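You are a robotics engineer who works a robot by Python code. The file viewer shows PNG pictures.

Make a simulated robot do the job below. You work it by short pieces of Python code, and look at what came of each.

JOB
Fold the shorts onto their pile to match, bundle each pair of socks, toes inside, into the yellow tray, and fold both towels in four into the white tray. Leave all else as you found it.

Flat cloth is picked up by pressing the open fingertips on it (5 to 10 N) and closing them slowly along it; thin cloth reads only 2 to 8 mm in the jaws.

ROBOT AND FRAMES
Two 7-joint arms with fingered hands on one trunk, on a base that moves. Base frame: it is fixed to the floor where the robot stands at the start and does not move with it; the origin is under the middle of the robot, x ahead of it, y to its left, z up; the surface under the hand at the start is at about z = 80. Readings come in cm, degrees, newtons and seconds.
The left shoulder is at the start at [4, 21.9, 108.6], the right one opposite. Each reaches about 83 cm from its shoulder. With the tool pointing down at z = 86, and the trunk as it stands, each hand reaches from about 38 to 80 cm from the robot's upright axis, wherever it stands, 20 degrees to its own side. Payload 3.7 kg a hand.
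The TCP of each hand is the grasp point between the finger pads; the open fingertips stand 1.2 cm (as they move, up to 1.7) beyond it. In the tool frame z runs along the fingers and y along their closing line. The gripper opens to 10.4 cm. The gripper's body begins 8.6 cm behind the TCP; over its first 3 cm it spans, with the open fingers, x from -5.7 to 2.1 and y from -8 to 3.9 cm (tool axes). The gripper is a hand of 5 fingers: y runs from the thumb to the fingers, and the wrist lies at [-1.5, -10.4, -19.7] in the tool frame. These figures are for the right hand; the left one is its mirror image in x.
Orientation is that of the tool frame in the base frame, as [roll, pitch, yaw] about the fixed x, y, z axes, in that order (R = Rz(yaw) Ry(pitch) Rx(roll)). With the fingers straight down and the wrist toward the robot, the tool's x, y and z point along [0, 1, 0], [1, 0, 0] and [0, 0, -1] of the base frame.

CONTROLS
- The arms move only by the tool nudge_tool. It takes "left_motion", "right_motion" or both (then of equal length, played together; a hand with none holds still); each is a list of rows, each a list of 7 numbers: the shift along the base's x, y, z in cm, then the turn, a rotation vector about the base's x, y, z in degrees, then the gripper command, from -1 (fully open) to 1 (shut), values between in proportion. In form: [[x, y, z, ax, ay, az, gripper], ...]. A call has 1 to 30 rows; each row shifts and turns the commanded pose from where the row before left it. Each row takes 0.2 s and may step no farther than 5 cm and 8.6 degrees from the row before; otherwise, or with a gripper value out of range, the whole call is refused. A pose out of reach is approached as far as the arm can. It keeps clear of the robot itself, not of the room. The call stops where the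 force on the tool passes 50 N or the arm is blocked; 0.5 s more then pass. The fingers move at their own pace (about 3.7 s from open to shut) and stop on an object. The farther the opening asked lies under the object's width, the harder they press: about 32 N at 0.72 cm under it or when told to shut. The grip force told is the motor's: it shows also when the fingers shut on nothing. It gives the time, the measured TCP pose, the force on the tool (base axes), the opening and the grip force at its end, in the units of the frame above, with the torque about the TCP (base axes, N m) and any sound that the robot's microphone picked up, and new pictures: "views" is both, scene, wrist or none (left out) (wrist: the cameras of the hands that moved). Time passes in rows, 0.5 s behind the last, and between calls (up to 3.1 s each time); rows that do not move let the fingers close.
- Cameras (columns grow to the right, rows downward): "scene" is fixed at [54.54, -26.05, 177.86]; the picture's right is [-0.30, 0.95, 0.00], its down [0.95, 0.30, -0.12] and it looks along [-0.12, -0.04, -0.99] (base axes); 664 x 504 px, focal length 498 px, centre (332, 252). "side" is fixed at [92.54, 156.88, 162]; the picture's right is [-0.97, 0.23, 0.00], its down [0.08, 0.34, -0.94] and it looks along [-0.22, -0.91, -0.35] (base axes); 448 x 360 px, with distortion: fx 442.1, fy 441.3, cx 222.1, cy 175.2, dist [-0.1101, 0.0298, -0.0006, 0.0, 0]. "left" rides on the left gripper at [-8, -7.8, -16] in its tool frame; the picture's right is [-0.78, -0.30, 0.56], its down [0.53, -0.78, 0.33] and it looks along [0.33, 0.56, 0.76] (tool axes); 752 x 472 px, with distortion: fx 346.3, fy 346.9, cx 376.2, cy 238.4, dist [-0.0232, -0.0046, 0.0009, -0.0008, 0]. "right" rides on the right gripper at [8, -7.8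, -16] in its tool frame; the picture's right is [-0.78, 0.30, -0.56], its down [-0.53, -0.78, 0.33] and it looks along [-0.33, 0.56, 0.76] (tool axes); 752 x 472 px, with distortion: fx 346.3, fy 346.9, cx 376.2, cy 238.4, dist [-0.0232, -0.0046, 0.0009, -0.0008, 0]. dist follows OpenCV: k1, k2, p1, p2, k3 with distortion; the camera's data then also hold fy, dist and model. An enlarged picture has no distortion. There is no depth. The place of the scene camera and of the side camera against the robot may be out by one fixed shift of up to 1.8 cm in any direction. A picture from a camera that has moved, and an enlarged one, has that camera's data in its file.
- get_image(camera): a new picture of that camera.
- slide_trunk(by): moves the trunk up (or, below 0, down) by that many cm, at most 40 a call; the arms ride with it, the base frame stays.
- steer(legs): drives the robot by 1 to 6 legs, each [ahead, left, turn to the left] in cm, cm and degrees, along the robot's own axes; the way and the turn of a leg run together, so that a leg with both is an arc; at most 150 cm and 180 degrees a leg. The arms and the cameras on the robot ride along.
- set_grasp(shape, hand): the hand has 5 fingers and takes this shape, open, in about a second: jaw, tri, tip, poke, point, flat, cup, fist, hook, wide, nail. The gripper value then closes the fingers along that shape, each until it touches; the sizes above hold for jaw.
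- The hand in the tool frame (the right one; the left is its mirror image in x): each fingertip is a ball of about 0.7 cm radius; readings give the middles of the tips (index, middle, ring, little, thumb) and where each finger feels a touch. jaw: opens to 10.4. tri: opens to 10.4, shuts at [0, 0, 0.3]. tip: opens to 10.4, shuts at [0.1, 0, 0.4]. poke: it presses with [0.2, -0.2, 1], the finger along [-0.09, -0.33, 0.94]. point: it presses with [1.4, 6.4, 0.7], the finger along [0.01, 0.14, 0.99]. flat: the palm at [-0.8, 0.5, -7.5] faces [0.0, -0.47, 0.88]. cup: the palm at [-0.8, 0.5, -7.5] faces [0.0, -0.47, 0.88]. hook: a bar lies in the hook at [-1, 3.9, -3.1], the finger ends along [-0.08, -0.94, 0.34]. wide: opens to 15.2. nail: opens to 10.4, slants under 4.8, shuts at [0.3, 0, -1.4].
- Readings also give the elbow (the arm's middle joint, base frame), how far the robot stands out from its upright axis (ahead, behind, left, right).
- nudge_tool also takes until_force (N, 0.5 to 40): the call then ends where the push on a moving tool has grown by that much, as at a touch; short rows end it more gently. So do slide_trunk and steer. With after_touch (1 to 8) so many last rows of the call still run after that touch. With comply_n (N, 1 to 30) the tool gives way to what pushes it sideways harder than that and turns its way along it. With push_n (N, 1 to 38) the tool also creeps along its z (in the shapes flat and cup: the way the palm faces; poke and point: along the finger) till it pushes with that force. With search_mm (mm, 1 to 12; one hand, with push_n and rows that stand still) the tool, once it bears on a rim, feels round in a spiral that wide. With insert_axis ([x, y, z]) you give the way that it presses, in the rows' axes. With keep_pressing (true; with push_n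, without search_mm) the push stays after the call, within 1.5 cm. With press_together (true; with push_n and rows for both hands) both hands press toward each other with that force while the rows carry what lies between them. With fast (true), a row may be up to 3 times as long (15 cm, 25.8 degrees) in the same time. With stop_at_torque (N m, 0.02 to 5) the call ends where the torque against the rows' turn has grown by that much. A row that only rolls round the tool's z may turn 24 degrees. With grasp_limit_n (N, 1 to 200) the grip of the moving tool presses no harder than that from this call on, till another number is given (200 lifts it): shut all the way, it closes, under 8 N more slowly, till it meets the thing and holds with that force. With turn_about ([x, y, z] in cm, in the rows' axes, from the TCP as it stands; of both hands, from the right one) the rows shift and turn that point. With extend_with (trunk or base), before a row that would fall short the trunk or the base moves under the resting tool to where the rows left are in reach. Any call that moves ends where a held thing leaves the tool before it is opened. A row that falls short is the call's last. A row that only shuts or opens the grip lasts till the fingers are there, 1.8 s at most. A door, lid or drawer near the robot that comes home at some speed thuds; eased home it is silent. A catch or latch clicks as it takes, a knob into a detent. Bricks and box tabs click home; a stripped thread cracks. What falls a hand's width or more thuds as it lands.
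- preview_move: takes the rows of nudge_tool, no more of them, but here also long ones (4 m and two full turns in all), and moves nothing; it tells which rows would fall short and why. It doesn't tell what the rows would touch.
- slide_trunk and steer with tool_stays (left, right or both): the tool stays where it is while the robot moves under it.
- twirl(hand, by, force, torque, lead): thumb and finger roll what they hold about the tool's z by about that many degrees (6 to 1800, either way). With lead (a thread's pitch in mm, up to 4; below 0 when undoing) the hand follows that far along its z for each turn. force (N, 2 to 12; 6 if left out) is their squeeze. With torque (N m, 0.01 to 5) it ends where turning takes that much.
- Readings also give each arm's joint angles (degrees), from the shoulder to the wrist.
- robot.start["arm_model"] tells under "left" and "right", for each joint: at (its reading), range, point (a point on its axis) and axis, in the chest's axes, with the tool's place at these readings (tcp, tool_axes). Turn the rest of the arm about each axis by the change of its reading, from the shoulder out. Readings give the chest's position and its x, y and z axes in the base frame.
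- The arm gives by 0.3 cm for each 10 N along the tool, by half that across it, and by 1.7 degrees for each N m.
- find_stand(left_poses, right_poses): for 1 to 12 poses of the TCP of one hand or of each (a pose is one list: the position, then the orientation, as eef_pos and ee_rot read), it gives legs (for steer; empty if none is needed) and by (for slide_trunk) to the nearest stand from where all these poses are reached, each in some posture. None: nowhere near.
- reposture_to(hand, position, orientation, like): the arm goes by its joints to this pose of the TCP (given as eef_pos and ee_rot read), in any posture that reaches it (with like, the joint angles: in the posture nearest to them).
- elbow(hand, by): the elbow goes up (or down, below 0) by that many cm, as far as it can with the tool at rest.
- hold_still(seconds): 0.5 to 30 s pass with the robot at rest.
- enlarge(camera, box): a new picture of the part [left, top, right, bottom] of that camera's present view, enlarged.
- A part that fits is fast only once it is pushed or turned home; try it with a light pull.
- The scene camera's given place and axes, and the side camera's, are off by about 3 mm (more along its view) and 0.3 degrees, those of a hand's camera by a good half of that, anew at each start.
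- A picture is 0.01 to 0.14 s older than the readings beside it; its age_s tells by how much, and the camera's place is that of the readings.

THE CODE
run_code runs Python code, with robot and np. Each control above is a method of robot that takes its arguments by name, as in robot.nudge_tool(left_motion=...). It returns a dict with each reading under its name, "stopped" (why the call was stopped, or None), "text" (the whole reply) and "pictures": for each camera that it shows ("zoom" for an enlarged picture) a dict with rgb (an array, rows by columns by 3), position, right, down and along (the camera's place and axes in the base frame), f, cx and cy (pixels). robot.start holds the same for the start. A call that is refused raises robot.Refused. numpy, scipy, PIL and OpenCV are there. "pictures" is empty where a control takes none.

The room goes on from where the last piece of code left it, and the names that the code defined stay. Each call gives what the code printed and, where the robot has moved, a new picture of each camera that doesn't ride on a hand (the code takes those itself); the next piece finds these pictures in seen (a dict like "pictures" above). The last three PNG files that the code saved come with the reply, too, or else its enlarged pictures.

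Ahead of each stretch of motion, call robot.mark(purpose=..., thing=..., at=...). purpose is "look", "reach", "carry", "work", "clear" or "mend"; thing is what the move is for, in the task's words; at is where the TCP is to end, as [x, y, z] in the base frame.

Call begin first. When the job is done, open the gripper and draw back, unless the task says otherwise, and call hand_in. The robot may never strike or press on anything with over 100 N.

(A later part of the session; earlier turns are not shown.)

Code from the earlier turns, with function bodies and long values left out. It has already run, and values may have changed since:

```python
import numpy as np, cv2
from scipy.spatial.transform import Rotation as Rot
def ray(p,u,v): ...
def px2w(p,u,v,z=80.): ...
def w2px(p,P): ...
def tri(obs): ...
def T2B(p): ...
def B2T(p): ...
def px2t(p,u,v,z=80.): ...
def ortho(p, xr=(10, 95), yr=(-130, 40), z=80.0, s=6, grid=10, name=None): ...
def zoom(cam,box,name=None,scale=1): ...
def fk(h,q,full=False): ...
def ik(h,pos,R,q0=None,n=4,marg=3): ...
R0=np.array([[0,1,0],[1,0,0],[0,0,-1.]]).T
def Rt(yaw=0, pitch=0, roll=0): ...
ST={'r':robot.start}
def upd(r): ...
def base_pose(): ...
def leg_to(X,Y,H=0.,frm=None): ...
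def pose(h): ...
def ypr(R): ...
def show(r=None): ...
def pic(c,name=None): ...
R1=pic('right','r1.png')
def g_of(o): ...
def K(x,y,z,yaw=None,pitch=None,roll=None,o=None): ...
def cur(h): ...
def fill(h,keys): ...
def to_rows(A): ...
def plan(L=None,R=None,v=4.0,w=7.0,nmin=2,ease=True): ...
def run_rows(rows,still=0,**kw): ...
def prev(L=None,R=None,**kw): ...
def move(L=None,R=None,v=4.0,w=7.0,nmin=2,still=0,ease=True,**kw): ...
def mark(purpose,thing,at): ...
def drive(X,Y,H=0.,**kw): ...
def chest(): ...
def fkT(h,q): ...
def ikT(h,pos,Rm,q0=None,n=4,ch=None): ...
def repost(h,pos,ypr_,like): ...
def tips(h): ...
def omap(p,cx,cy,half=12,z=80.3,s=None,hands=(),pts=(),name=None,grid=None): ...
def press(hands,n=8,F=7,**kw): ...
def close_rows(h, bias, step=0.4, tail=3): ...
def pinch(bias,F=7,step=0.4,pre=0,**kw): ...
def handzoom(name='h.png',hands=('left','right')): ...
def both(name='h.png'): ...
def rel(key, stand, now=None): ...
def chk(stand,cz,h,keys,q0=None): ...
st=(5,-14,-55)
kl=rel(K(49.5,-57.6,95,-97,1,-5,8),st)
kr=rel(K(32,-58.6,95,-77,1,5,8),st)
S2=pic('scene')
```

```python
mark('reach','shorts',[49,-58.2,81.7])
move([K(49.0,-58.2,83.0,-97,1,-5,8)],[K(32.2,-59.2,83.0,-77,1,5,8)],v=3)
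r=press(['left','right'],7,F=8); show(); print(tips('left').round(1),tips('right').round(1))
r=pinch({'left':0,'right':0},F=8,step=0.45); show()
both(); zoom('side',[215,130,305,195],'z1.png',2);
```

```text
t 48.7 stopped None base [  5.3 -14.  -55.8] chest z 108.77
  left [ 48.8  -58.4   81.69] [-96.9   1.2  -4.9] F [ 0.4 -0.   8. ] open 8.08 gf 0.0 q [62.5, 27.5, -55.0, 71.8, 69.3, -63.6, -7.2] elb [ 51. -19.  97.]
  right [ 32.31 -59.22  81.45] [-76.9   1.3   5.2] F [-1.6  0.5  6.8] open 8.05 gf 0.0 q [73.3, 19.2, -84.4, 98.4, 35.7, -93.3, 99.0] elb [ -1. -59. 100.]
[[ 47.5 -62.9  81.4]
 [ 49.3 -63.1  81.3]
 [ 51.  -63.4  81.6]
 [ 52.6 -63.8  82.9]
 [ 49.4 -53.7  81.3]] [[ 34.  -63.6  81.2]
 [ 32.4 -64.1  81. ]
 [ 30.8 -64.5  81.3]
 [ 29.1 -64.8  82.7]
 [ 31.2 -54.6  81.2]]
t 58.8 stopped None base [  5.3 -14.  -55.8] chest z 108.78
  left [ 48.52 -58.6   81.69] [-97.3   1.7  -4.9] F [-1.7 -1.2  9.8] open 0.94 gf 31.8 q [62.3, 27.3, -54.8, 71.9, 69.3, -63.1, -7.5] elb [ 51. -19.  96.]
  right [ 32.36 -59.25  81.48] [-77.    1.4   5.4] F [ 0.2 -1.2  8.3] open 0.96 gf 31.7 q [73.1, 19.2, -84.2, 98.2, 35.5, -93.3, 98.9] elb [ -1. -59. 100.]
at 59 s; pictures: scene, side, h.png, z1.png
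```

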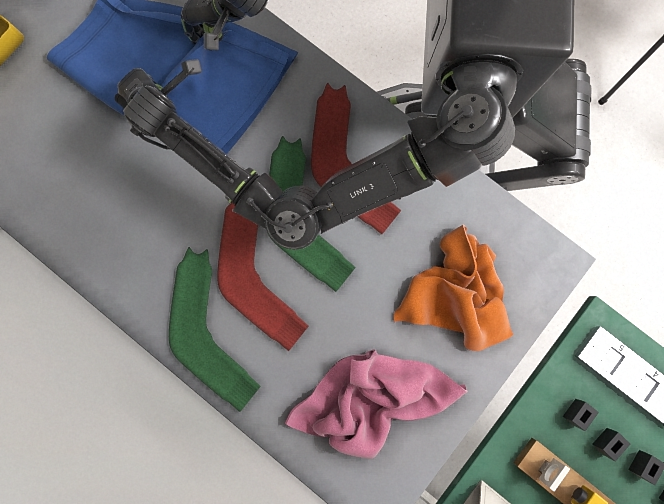

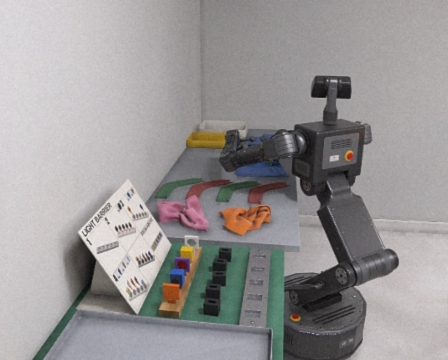

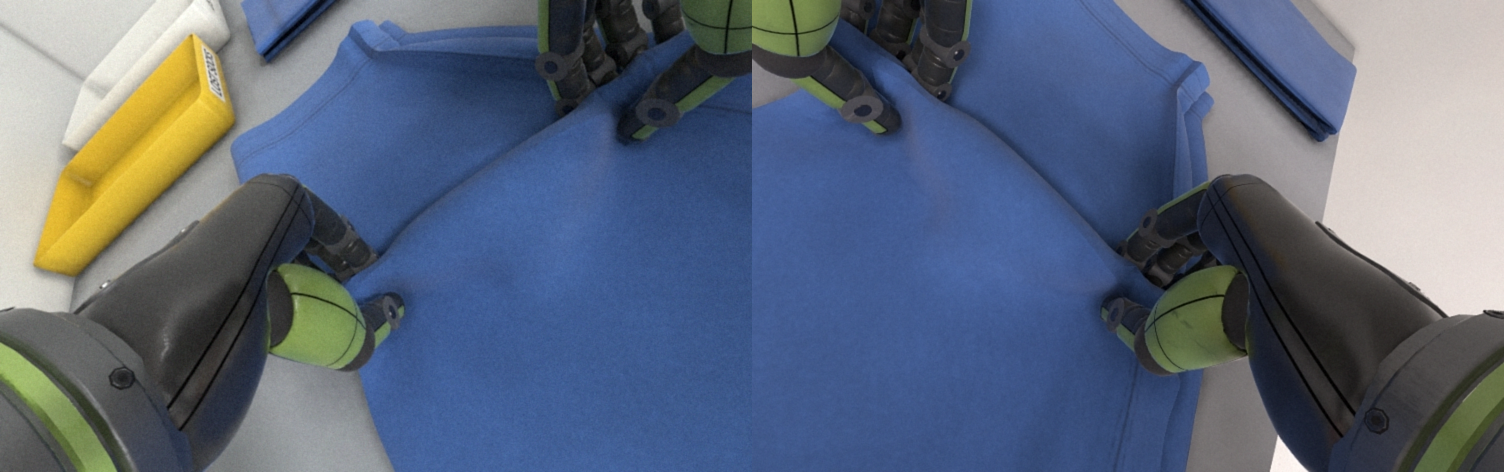

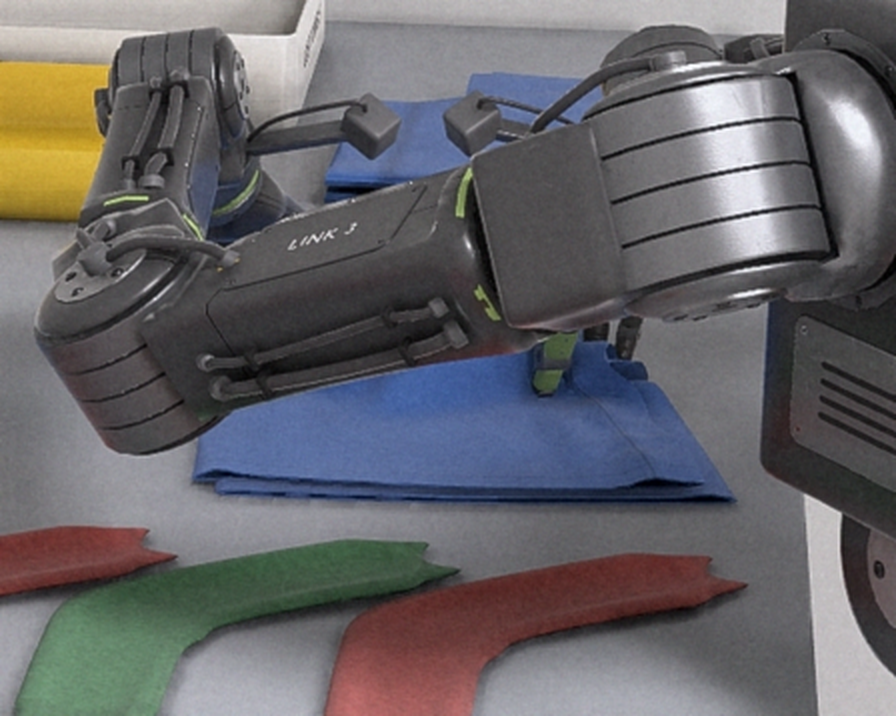

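```python
mark('carry','shorts',[32.3,-59.2,95.5])
r=upd(robot.slide_trunk(by=14)); show()
both(); zoom('side',[215,110,305,195],'z1.png',2);
```

```text
t 61.6 stopped None base [  5.3 -14.  -55.8] chest z 122.77
  left [ 48.75 -58.42  94.95] [-97.    0.9  -5.1] F [-1.1 -0.1 -0.5] open 0.67 gf 32.1 q [61.9, 27.7, -55.2, 72.3, 69.1, -63.2, -7.0] elb [ 51. -19. 110.]
  right [ 32.39 -59.19  94.78] [-77.1   0.9   5. ] F [ 0.5  0.1 -0.5] open 0.42 gf 31.9 q [72.6, 19.2, -84.4, 98.5, 35.3, -93.5, 99.3] elb [ -1. -58. 114.]
at 62 s; pictures: scene, side, h.png, z1.png
```

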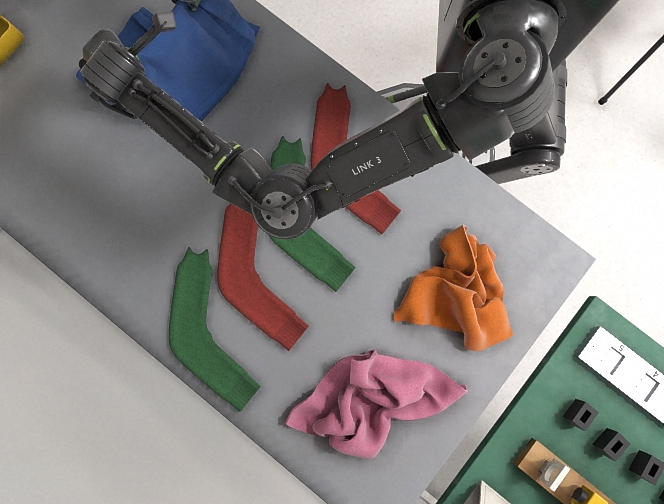

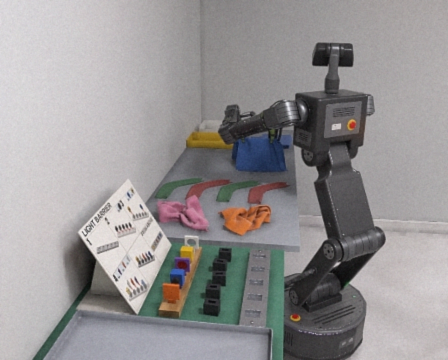

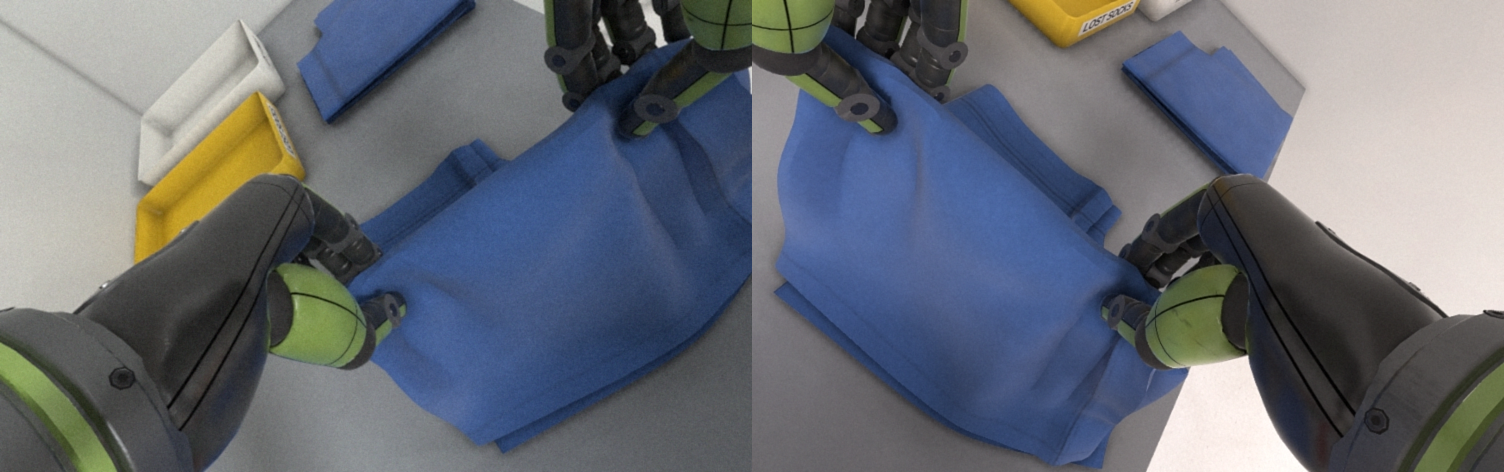

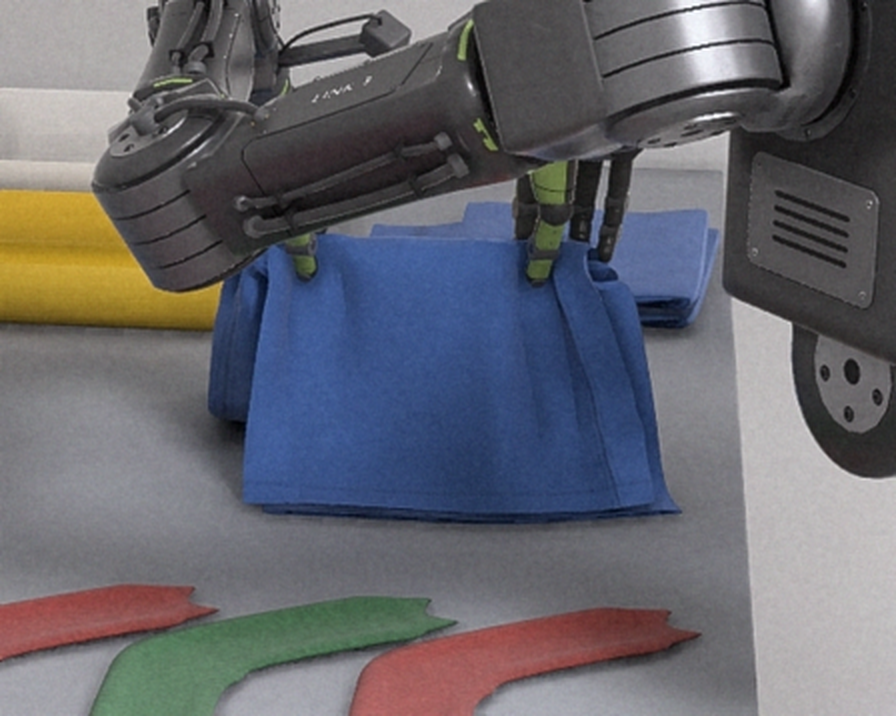

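```python
show()
La,Ra=both()
print(B2T(La['position']).round(1),B2T(Ra['position']).round(1))
def pairkeys(mid,ang,pitch=0,half=8.2,splay=10,roll=5,o=0):
    # two hands on a line, 'ang' = direction both face
    a=np.radians(ang); l=np.array([-np.sin(a),np.cos(a)])
    out=[]
    for sgn in (1,-1):
        Rm=Rt(ang,pitch)@R0.T@Rt(-sgn*splay,0,-sgn*roll)
        out.append(K(mid[0]+sgn*half*l[0],mid[1]+sgn*half*l[1],mid[2],*ypr(Rm),o))
    return out
b=base_pose(); a=np.radians(b[2]); end=b[:2]+58*np.array([np.cos(a),np.sin(a)]); print(end)
ks=[pairkeys([40.6,-58.8,104],-87,1),pairkeys([39.5,-60.5,112],-76,6),pairkeys([end[0],end[1],115],b[2]-2.5,12)]
for k in ks: print(np.round(k,1))
prev([k[0] for k in ks],[k[1] for k in ks],v=2.5,w=4)
```

```text
t 61.6 stopped None base [  5.3 -14.  -55.8] chest z 122.77
  left [ 48.75 -58.42  94.95] [-97.    0.9  -5.1] F [-1.1 -0.1 -0.5] open 0.67 gf 32.1 q [61.9, 27.7, -55.2, 72.3, 69.1, -63.2, -7.0] elb [ 51. -19. 110.]
  right [ 32.39 -59.19  94.78] [-77.1   0.9   5. ] F [ 0.5  0.1 -0.5] open 0.42 gf 31.9 q [72.6, 19.2, -84.4, 98.5, 35.3, -93.5, 99.3] elb [ -1. -58. 114.]
[ 43.3 -49.6 111.4] [ 37.  -50.  111.4]
[ 37.87590411 -62.00244638]
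[[ 48.8 -58.4 104.  -97.    1.   -4.8   0. ]
 [ 32.4 -59.2 104.  -77.    1.    4.8   0. ]]
[[ 47.5 -58.5 112.  -86.1   5.9  -4.    0. ]
 [ 31.5 -62.5 112.  -65.9   5.9   4.    0. ]]
[[ 44.9 -57.7 115.  -68.5  11.8  -2.9   0. ]
 [ 30.9 -66.3 115.  -48.1  11.8   2.9   0. ]]
13 rows: every row is in reach
left fingertips at the last pose, as now bent (base frame): [[20.8, -71.4, 115.0], [22.3, -71.0, 114.9], [23.9, -70.6, 115.0], [25.4, -70.4, 116.2], [20.8, -69.5, 115.0]]
right fingertips at the last pose, as now bent (base frame): [[6.0, -74.0, 115.0], [4.3, -74.5, 114.9], [2.6, -74.5, 115.2], [1.0, -75.0, 116.2], [5.1, -72.5, 115.0]]
at 62 s; pictures: scene, side, h.png
```

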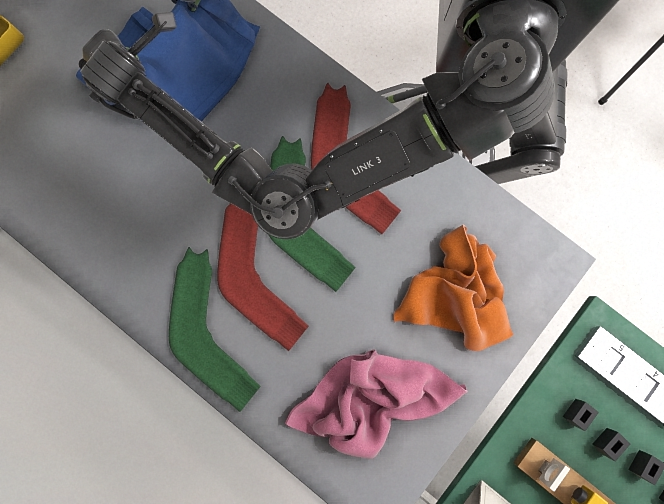

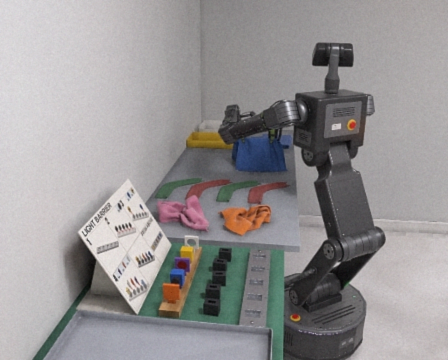

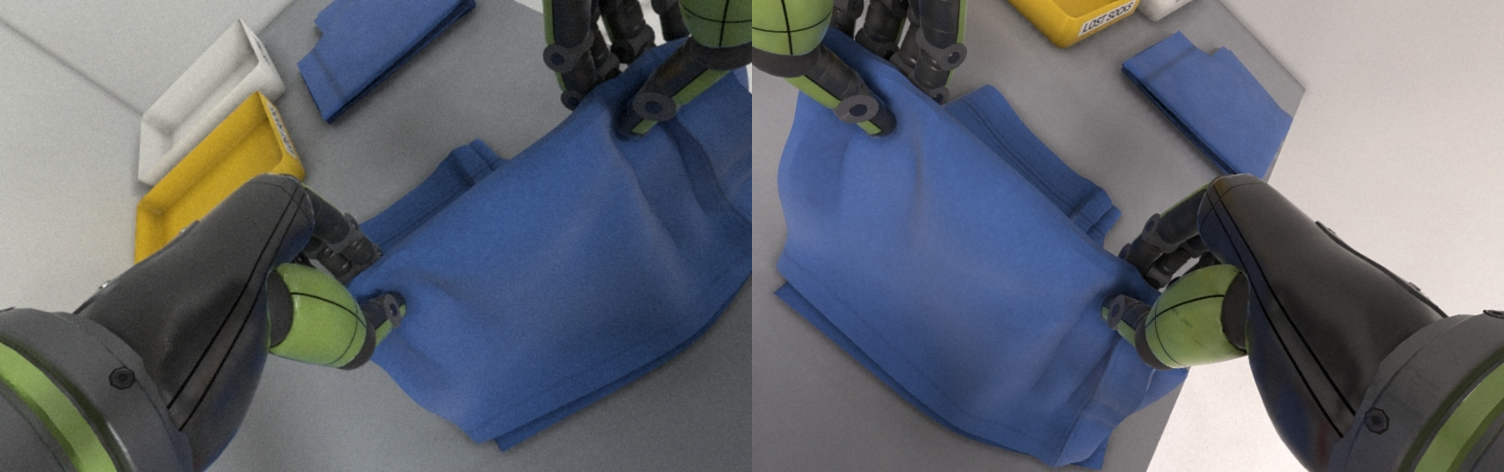

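```python
mark('carry','shorts',[30.9,-66.3,115])
move([k[0] for k in ks],[k[1] for k in ks],v=2.2,w=3.5); show()
La,Ra=both(); zoom('side',[205,85,325,195],'z1.png',2);
```

```text
t 66.1 stopped None base [  5.3 -14.  -55.8] chest z 122.89
  left [ 44.82 -57.59 115.05] [-68.8  11.9  -2.6] F [-1.4 -0.9 -1. ] open 0.66 gf 32.2 q [77.3, 29.0, -54.6, 99.6, 47.4, -84.5, 44.4] elb [ 53. -20. 118.]
  right [ 30.85 -66.39 115.09] [-48.2  11.9   2.9] F [ 1.2  1.1 -1.2] open 0.37 gf 31.9 q [88.2, 33.3, -69.9, 101.7, 51.8, -80.4, 58.2] elb [ -8. -61. 123.]
at 67 s; pictures: scene, side, h.png, z1.png
```

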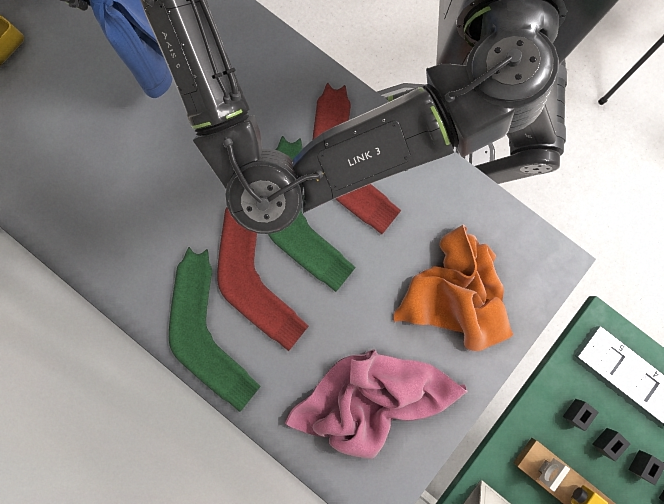

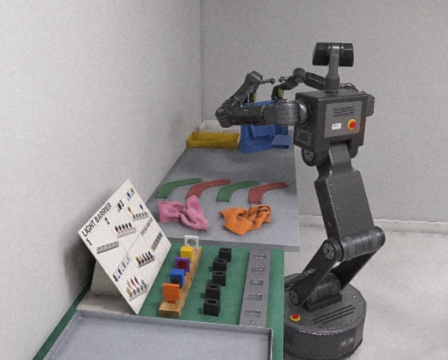

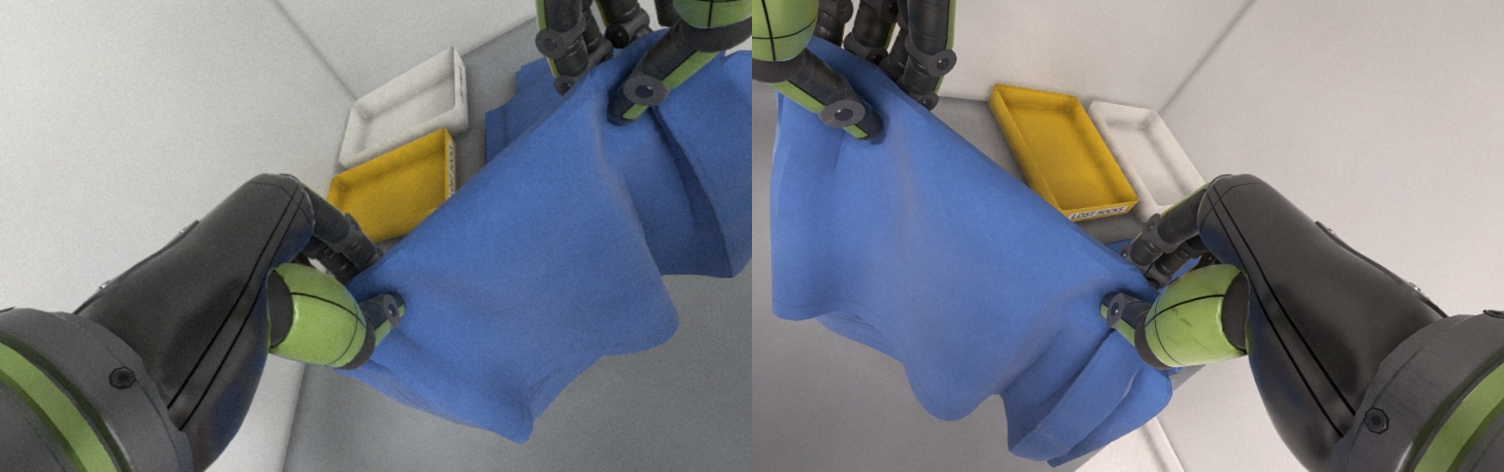

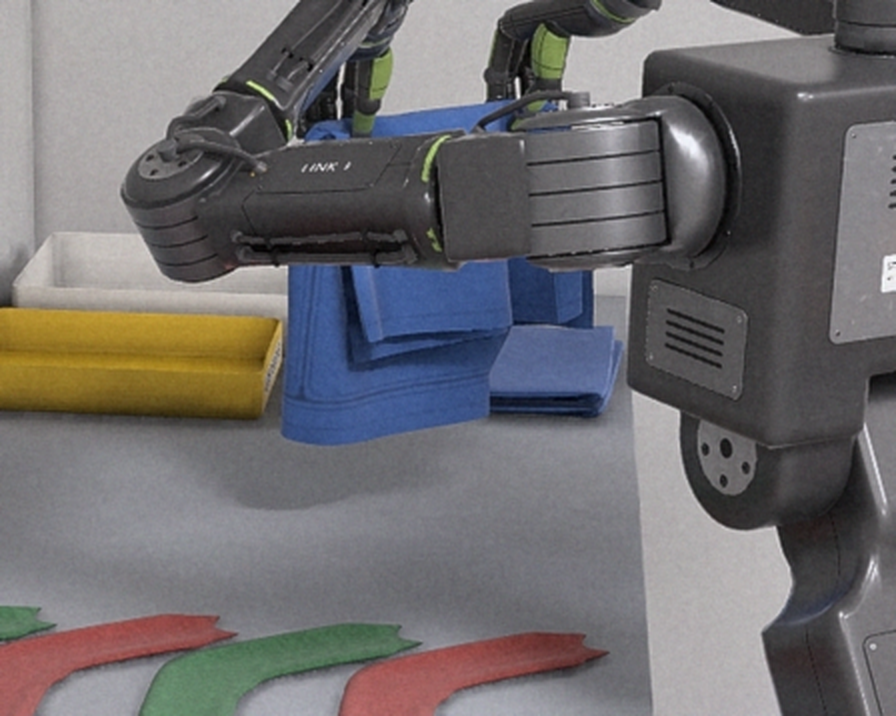

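```python
Sd=pic('side')
print('floor line',px2t(Sd,440,224,0).round(0),px2t(Sd,380,219,0).round(0))
# wall corner: intersect rays with the back wall plane X=88.3
def onX(p,u,v,X):
    d=B2T(ray(p,u,v)); o=B2T(p['position']); return o+d*(X-o[0])/d[0]
def onY(p,u,v,Y):
    d=B2T(ray(p,u,v)); o=B2T(p['position']); return o+d*(Y-o[1])/d[1]
print('corner',onX(La,275,5,88.3).round(0),onX(La,350,95,88.3).round(0),onX(Ra,1250-752,5,88.3).round(0),onX(R1,740,48,88.3).round(0))
print(ST['r']['stands out'])
for n,(a,b) in dict(yel_far_left=((329,175),(995-752,85)),yel_far_right=((345,171),(1075-752,93)),yel_near_right=((447,129),(1138-752,202)),white_far_left=((340,163),(1090-752,102)),white_far_right=((356,98),(1155-752,110))).items():
    X,res=tri([(La,*a),(Ra,*b)]); print(n,B2T(X).round(1),res)
zoom('side',[300,150,448,260],'z1.png',1.6);
```

```text
floor line [-108. -163.   -0.] [ -59. -168.    0.]
corner [  88. -146.  118.] [  88. -146.   87.] [  88. -151.  121.] [  88. -149.  122.]
[63.0, 29.0, 43.0, 45.0]
yel_far_left [ 45.  -63.5 118.9] [1.51 1.51]
yel_far_right [ 71.4 -96.5  96.8] [0.31 0.31]
yel_near_right [  63.5 -134.2   68.5] [0.23 0.23]
white_far_left [  98.7 -131.7   74.7] [0.59 0.59]
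white_far_right [  85.5 -143.3   85.9] [0.51 0.51]
at 68 s; pictures: z1.png
```

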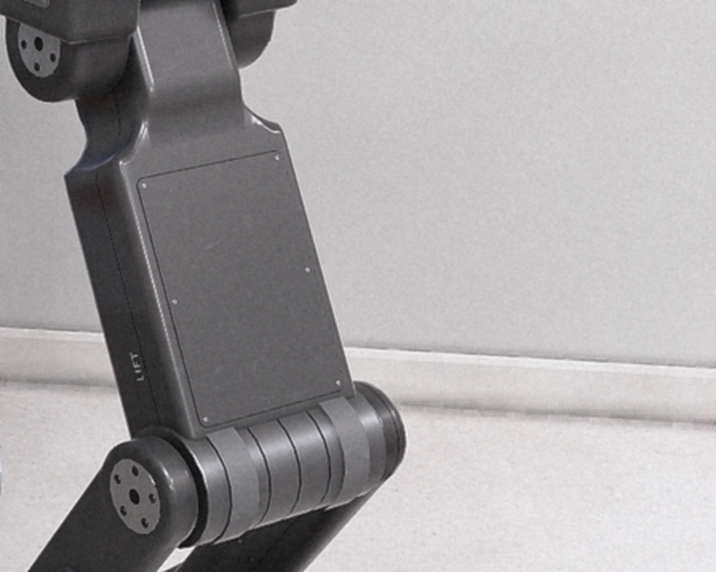

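```python
print('skirting foot',px2t(Sd,444.6,238.4,0).round(0),px2t(Sd,304,229.5,0).round(0))
lay=[pairkeys([47.5,-107.6,110],-2.5,12),pairkeys([36,-107.2,98],-2.5,28),pairkeys([24,-106.8,86.5],-2.5,42)]
for st in [(-18,-85,-10),(-16,-82,-15)]:
    print(st)
    chk(st,122.8,'left',[k[0] for k in lay],[77,29,-54,99,47,-84,44]); chk(st,122.8,'right',[k[1] for k in lay],[88,33,-70,101,52,-80,58])
```

```text
skirting foot [-103. -137.    0.] [   6. -141.    0.]
(-18, -85, -10)
left [np.float64(47.85767897639575), np.float64(-99.40780458302876), 110, np.float64(-12.7187481957537), np.float64(11.815042927048324), np.float64(-2.8861689433811692)] err 0.0 [ 84.   4. -70.  63.  38. -72.  55.] elb [ 21. -69. 120.]
left [np.float64(36.35767897639575), np.float64(-99.00780458302877), 98, np.float64(-13.793550315086584), np.float64(27.5381573640293), np.float64(0.2751845320919772)] err 0.0 [ 64.  13. -83.  98.   2. -82.  81.] elb [ 19. -64. 109.]
left [np.float64(24.357678976395754), np.float64(-98.60780458302877), 86.5, np.float64(-15.847816975954542), np.float64(41.22098618080092), np.float64(3.8864490445450133)] err 0.0 [  46.    8. -102.   98.  -34.  -94.   97.] elb [ 12. -65. 100.]
right [np.float64(47.14232102360425), np.float64(-115.79219541697123), 110, np.float64(7.718748195753699), np.float64(11.815042927048312), np.float64(2.886168943381172)] err 0.0 [ 81.  34. -64.  67.  67. -57.  13.] elb [   6. -128.  120.]
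right [np.float64(35.64232102360425), np.float64(-115.39219541697123), 98, np.float64(8.79355031508658), np.float64(27.5381573640293), np.float64(-0.275184532091978)] err 0.0 [ 49.  56. -61. 107.  26. -36.  48.] elb [  -7. -135.  111.]
right [np.float64(23.642321023604246), np.float64(-114.99219541697123), 86.5, np.float64(10.84781697595454), np.float64(41.22098618080093), np.float64(-3.8864490445450133)] err 0.0 [ 12.  62. -57. 112. -60. -32. 112.] elb [ -18. -135.  107.]
(-16, -82, -15)
left [np.float64(47.85767897639575), np.float64(-99.40780458302876), 110, np.float64(-12.7187481957537), np.float64(11.815042927048324), np.float64(-2.8861689433811692)] err 0.0 [ 80.   7. -64.  70.  31. -80.  57.] elb [ 24. -68. 118.]
left [np.float64(36.35767897639575), np.float64(-99.00780458302877), 98, np.float64(-13.793550315086584), np.float64(27.5381573640293), np.float64(0.2751845320919772)] err 0.0 [ 61.  12. -80. 100.  -2. -89.  81.] elb [ 21. -64. 108.]
left [np.float64(24.357678976395754), np.float64(-98.60780458302877), 86.5, np.float64(-15.847816975954542), np.float64(41.22098618080092), np.float64(3.8864490445450133)] err 0.0 [  43.    6. -101.   97.  -36.  -99.   96.] elb [ 14. -66.  99.]
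right [np.float64(47.14232102360425), np.float64(-115.79219541697123), 110, np.float64(7.718748195753699), np.float64(11.815042927048312), np.float64(2.886168943381172)] err 0.0 [ 81.  30. -63.  64.  70. -58.   7.] elb [   5. -125.  119.]
right [np.float64(35.64232102360425), np.float64(-115.39219541697123), 98, np.float64(8.79355031508658), np.float64(27.5381573640293), np.float64(-0.275184532091978)] err 0.0 [ 43.  52. -51. 104.  35. -36.  31.] elb [  -9. -131.  109.]
right [np.float64(23.642321023604246), np.float64(-114.99219541697123), 86.5, np.float64(10.84781697595454), np.float64(41.22098618080093), np.float64(-3.8864490445450133)] err 0.01 [ -8.  47. -23. 110. -31.  -8.  68.] elb [ -25. -125.  101.]
at 68 s; pictures: none, as the robot has not moved
```

```python
mark('carry','shorts',[36,-104,115])
drive(-16,-79,-17); show(); print(ST['r']['stands out'])
La,Ra=both(); zoom('side',[205,85,325,195],'z1.png',2);
```

```text
t 72.0 stopped None base [-16.3 -79.1 -17.1] chest z 122.9
  left [ 42.01 -88.15 115.08] [-30.1  11.9  -2.5] F [-0.6 -1.7 -1.1] open 0.64 gf 31.9 q [77.3, 29.1, -54.6, 99.6, 47.4, -84.5, 44.4] elb [ 25. -54. 118.]
  right [  36.47 -103.71  115.18] [-9.4 12.   2.9] F [ 0.6  2.  -1. ] open 0.35 gf 32.1 q [88.2, 33.3, -69.9, 101.9, 51.8, -80.5, 58.3] elb [   3. -124.  123.]
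[63.0, 29.0, 44.0, 45.0]
at 73 s; pictures: scene, side, h.png, z1.png
```

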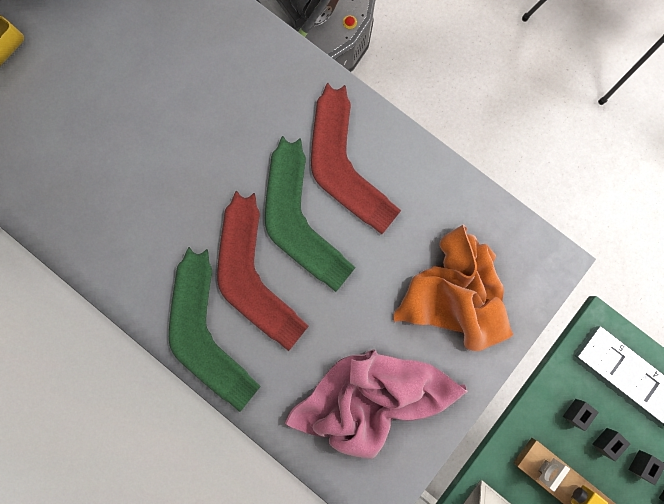

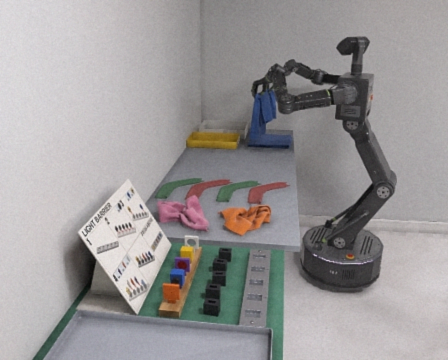

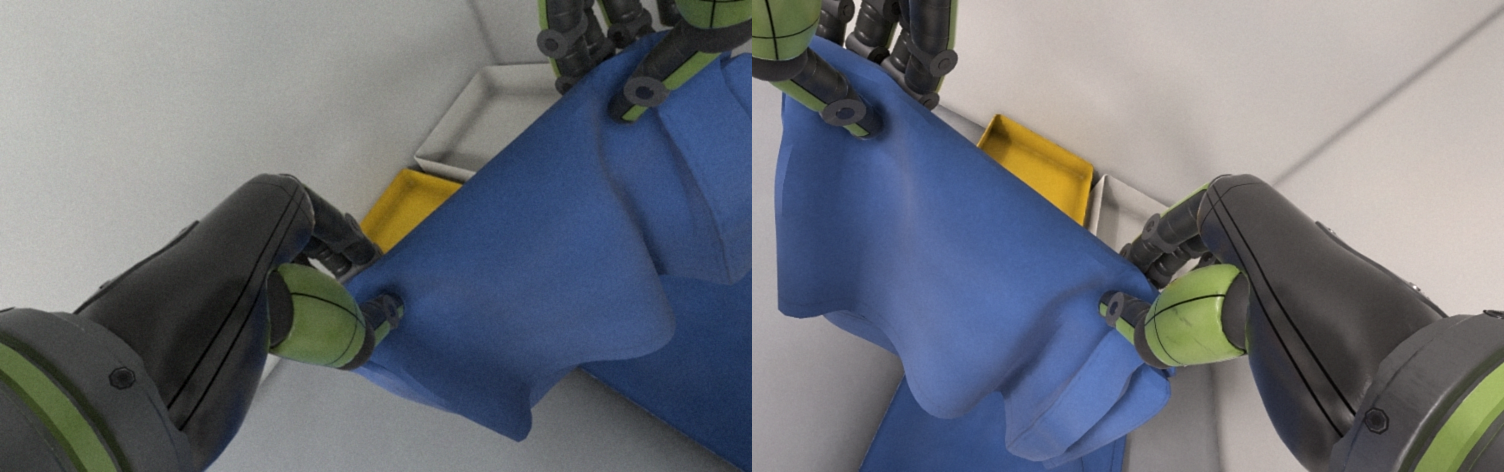

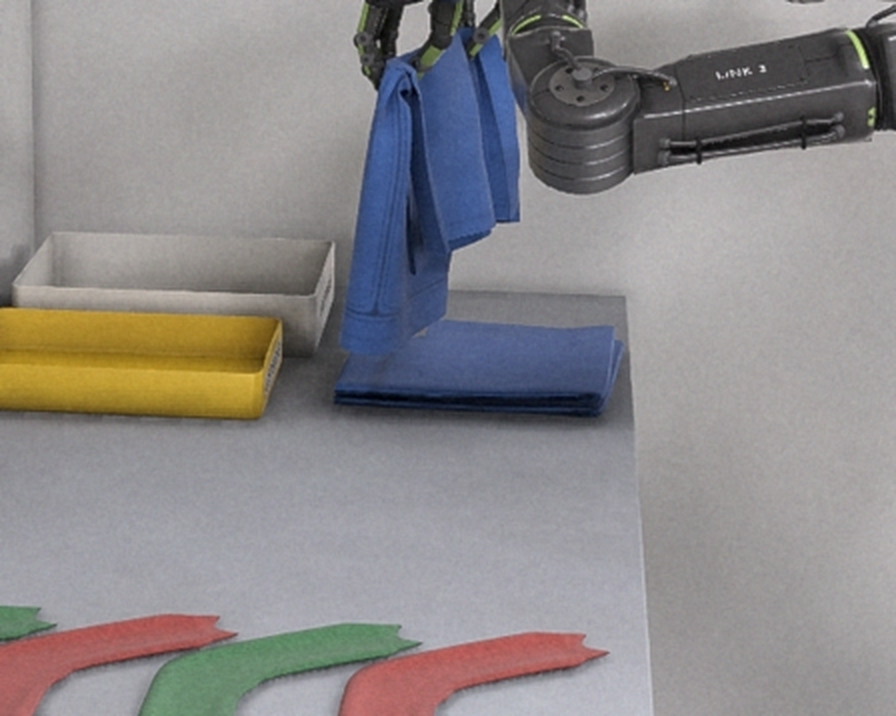

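```python
Zs=zoom('side',[205,85,325,195])
print('waist low',onY(Zs,345/2,350/2,-83).round(1),'hem low',onY(Zs,448/2,250/2,-86).round(1),onY(Zs,518/2,221/2,-108).round(1),'pile',onY(Zs,336/2,393/2,-95.5).round(1),onY(Zs,603/2,403/2,-95).round(1))
k1=pairkeys([46.5,-109.3,110.5],-2.5,14)
k0=pairkeys([43,-103,114.5],-10,13)
prev([k0[0],k1[0]],[k0[1],k1[1]],v=2.2)
mark('carry','shorts',k1[1][:3])
move([k0[0],k1[0]],[k0[1],k1[1]],v=2.0,w=3); show()
La,Ra=both(); Zs=zoom('side',[215,95,305,165],'z1.png',2);
```

```text
waist low [ 47.5 -83.   89.5] hem low [ 38.2 -86.   98.8] [  31.9 -108.    96.8] pile [ 49.2 -95.5  81.5] [ 22.6 -95.   81.7]
10 rows: every row is in reach
left fingertips at the last pose, as now bent (base frame): [[8.4, -112.5, 110.4], [8.9, -111.0, 110.2], [9.4, -109.4, 110.4], [10.1, -108.1, 111.6], [6.9, -111.4, 110.4]]
right fingertips at the last pose, as now bent (base frame): [[2.3, -126.1, 110.3], [1.7, -127.7, 110.3], [0.6, -129.1, 110.6], [0.1, -130.7, 111.5], [0.6, -125.7, 110.3]]
t 78.1 stopped None base [-16.3 -79.1 -17.1] chest z 122.9
  left [  46.84 -101.32  110.37] [-13.   13.8  -2.5] F [-0.2 -1.1 -1.2] open 0.62 gf 32.1 q [79.9, 2.7, -63.9, 67.6, 26.6, -81.0, 59.7] elb [ 24. -69. 118.]
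  right [  46.24 -117.72  110.39] [ 7.8 13.7  2.5] F [-0.4  1.2 -1. ] open 0.35 gf 32.0 q [81.8, 32.0, -63.2, 61.3, 74.6, -55.0, 0.4] elb [   3. -124.  120.]
at 79 s; pictures: scene, side, h.png, z1.png
```

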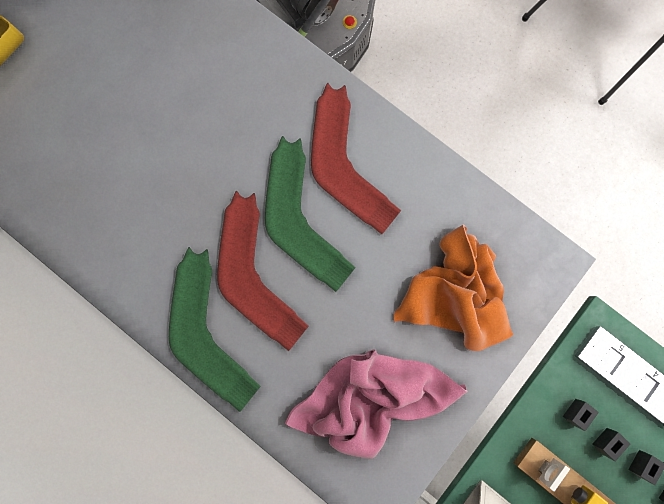

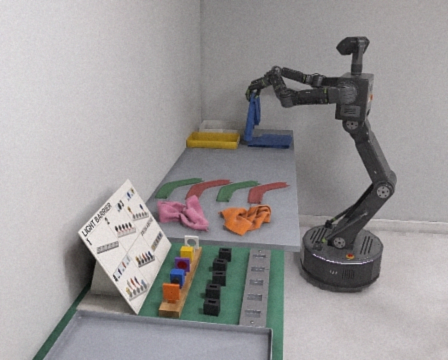

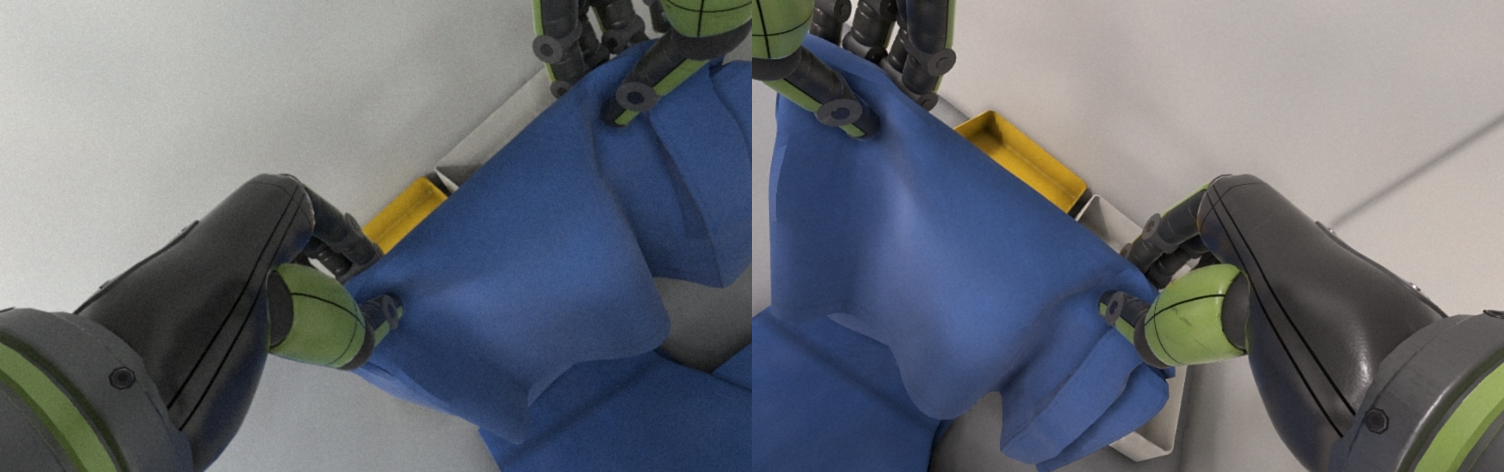

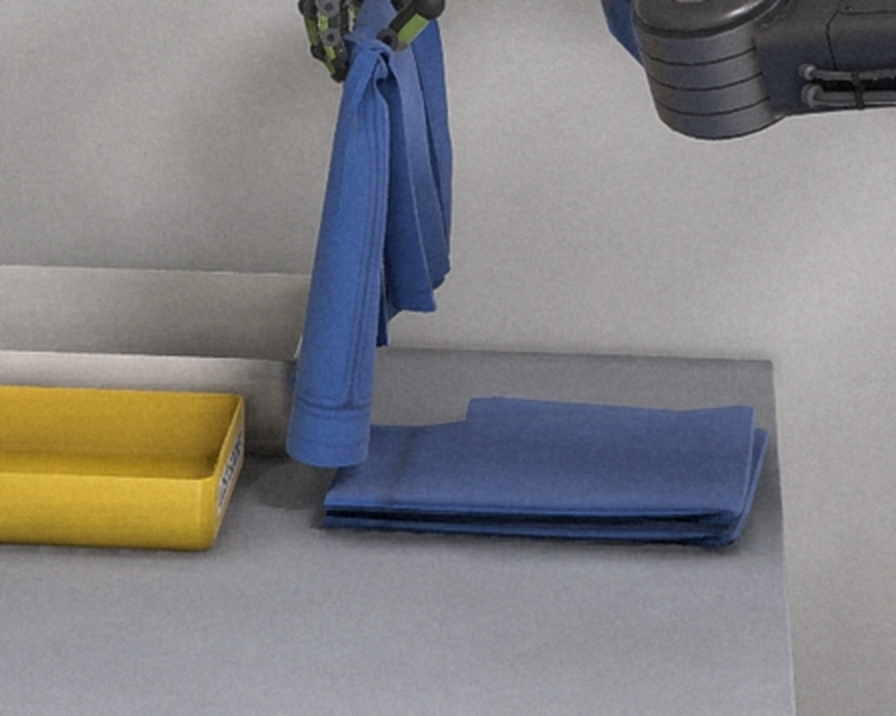

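```python
ks=[pairkeys([44.6,-109.2,106.5],-2.5,18),pairkeys([42.6,-109.1,101.3],-2.5,23)]
mark('carry','shorts',ks[-1][1][:3])
move([k[0] for k in ks],[k[1] for k in ks],v=1.3,w=3); show()
La,Ra=both(); Zs=zoom('side',[215,95,305,165],'z1.png',2);
```

```text
t 81.1 stopped None base [-16.3 -79.1 -17.1] chest z 122.86
  left [  42.94 -100.89  101.4 ] [-13.3  22.7  -0.7] F [-0.2 -0.7 -0.2] open 0.62 gf 32.1 q [68.5, 7.1, -74.0, 82.1, 9.6, -80.3, 74.1] elb [ 23. -66. 112.]
  right [  42.21 -117.16  101.41] [ 8.3 22.8  1. ] F [-0.3  1.2 -0.5] open 0.34 gf 32.0 q [65.7, 43.9, -64.6, 81.7, 61.5, -35.8, 12.7] elb [  -4. -127.  114.]
at 81 s; pictures: scene, side, h.png, z1.png
```

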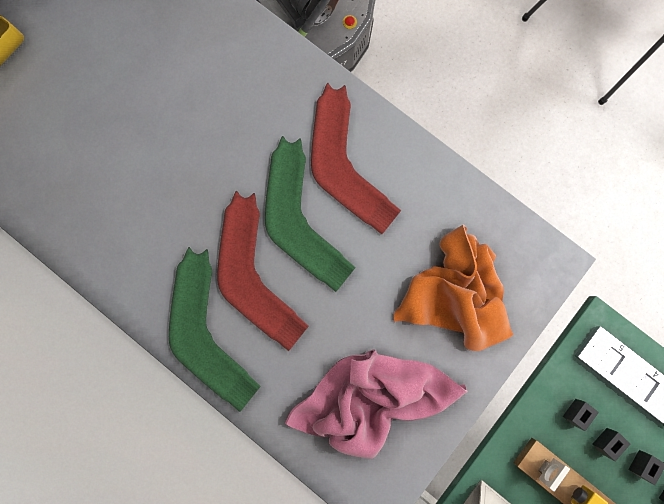

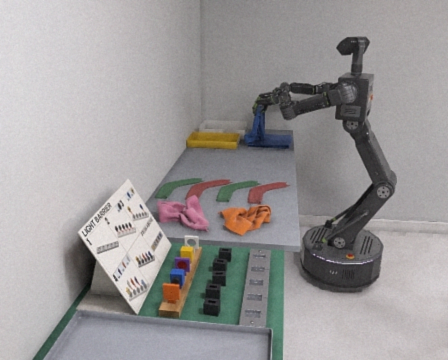

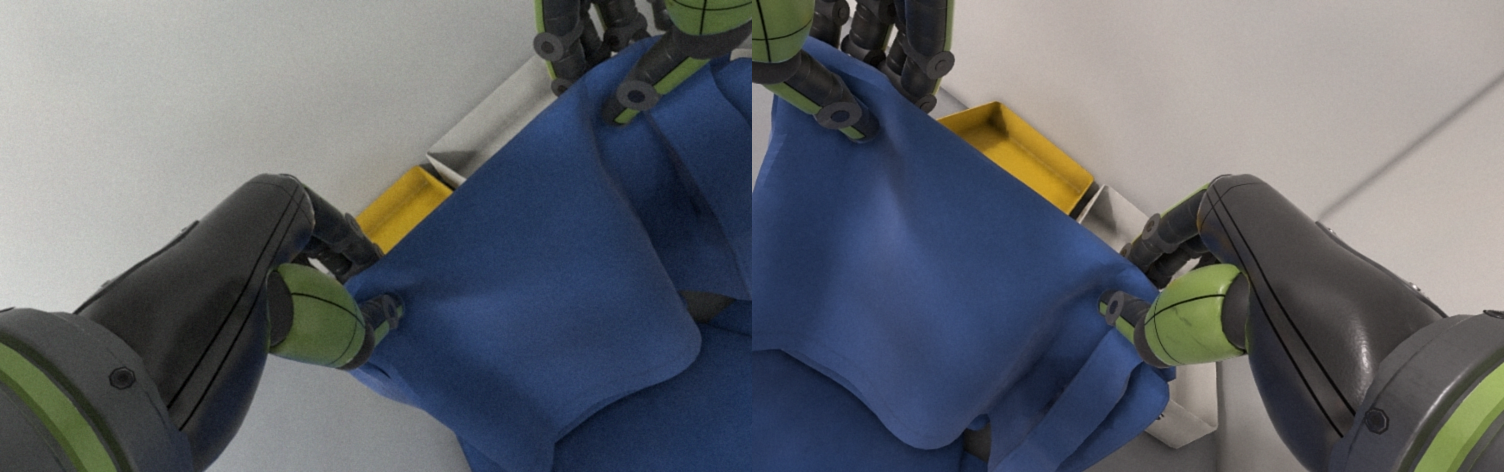

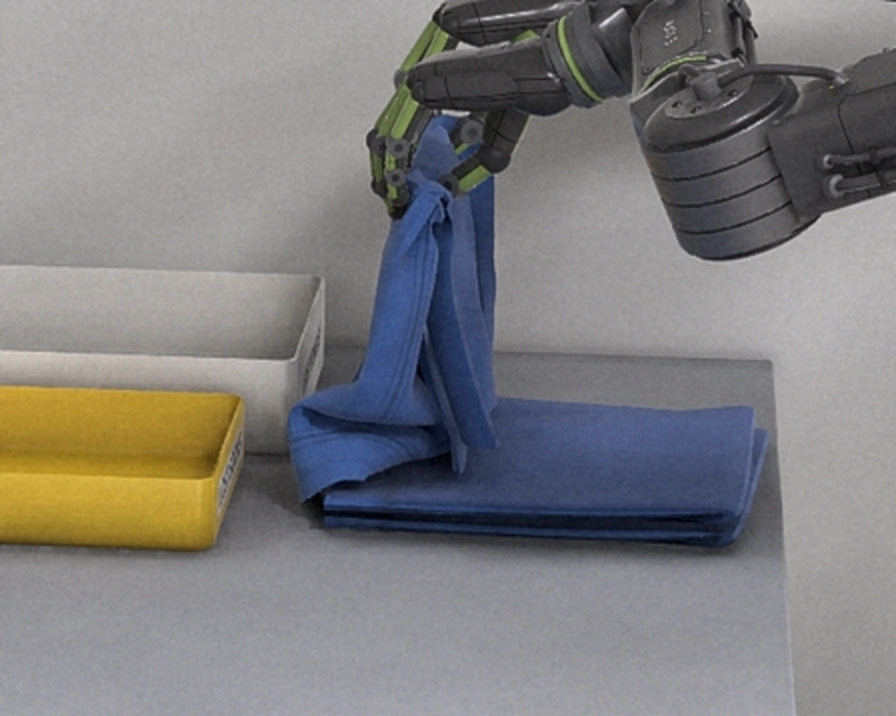

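```python
ks=[pairkeys([41.8,-109.1,99.2],-2.5,25),pairkeys([36,-108.9,96.2],-2.5,31),pairkeys([29,-108.7,91.5],-2.5,38)]
mark('carry','shorts',ks[-1][1][:3])
prev([k[0] for k in ks],[k[1] for k in ks],v=1.5,w=3)
move([k[0] for k in ks],[k[1] for k in ks],v=1.5,w=3); show()
La,Ra=both(); Zs=zoom('side',[225,100,315,165],'z1.png',2);
```

```text
13 rows: every row is in reach
left fingertips at the last pose, as now bent (base frame): [[-7.7, -105.4, 92.0], [-7.1, -104.0, 91.9], [-6.7, -102.4, 91.9], [-6.5, -100.9, 93.0], [-9.0, -104.3, 91.3]]
right fingertips at the last pose, as now bent (base frame): [[-13.8, -119.1, 91.9], [-14.5, -120.7, 91.8], [-15.8, -122.0, 91.9], [-16.5, -123.5, 92.9], [-15.4, -118.8, 91.2]]
t 84.4 stopped None base [-16.3 -79.1 -17.1] chest z 122.89
  left [  29.31 -100.56   91.53] [-14.7  37.4   2.3] F [-0.1 -3.7 -0.2] open 0.61 gf 31.8 q [52.9, 3.8, -94.1, 94.4, -21.6, -96.1, 92.9] elb [ 18. -67. 104.]
  right [  28.55 -116.83   91.47] [10.1 37.2 -2.4] F [-0.3  3.2 -0.4] open 0.19 gf 32.2 q [15.9, 55.1, -36.4, 105.3, 16.7, -13.0, 35.9] elb [ -20. -127.  105.]
at 84 s; pictures: scene, side, h.png, z1.png
```

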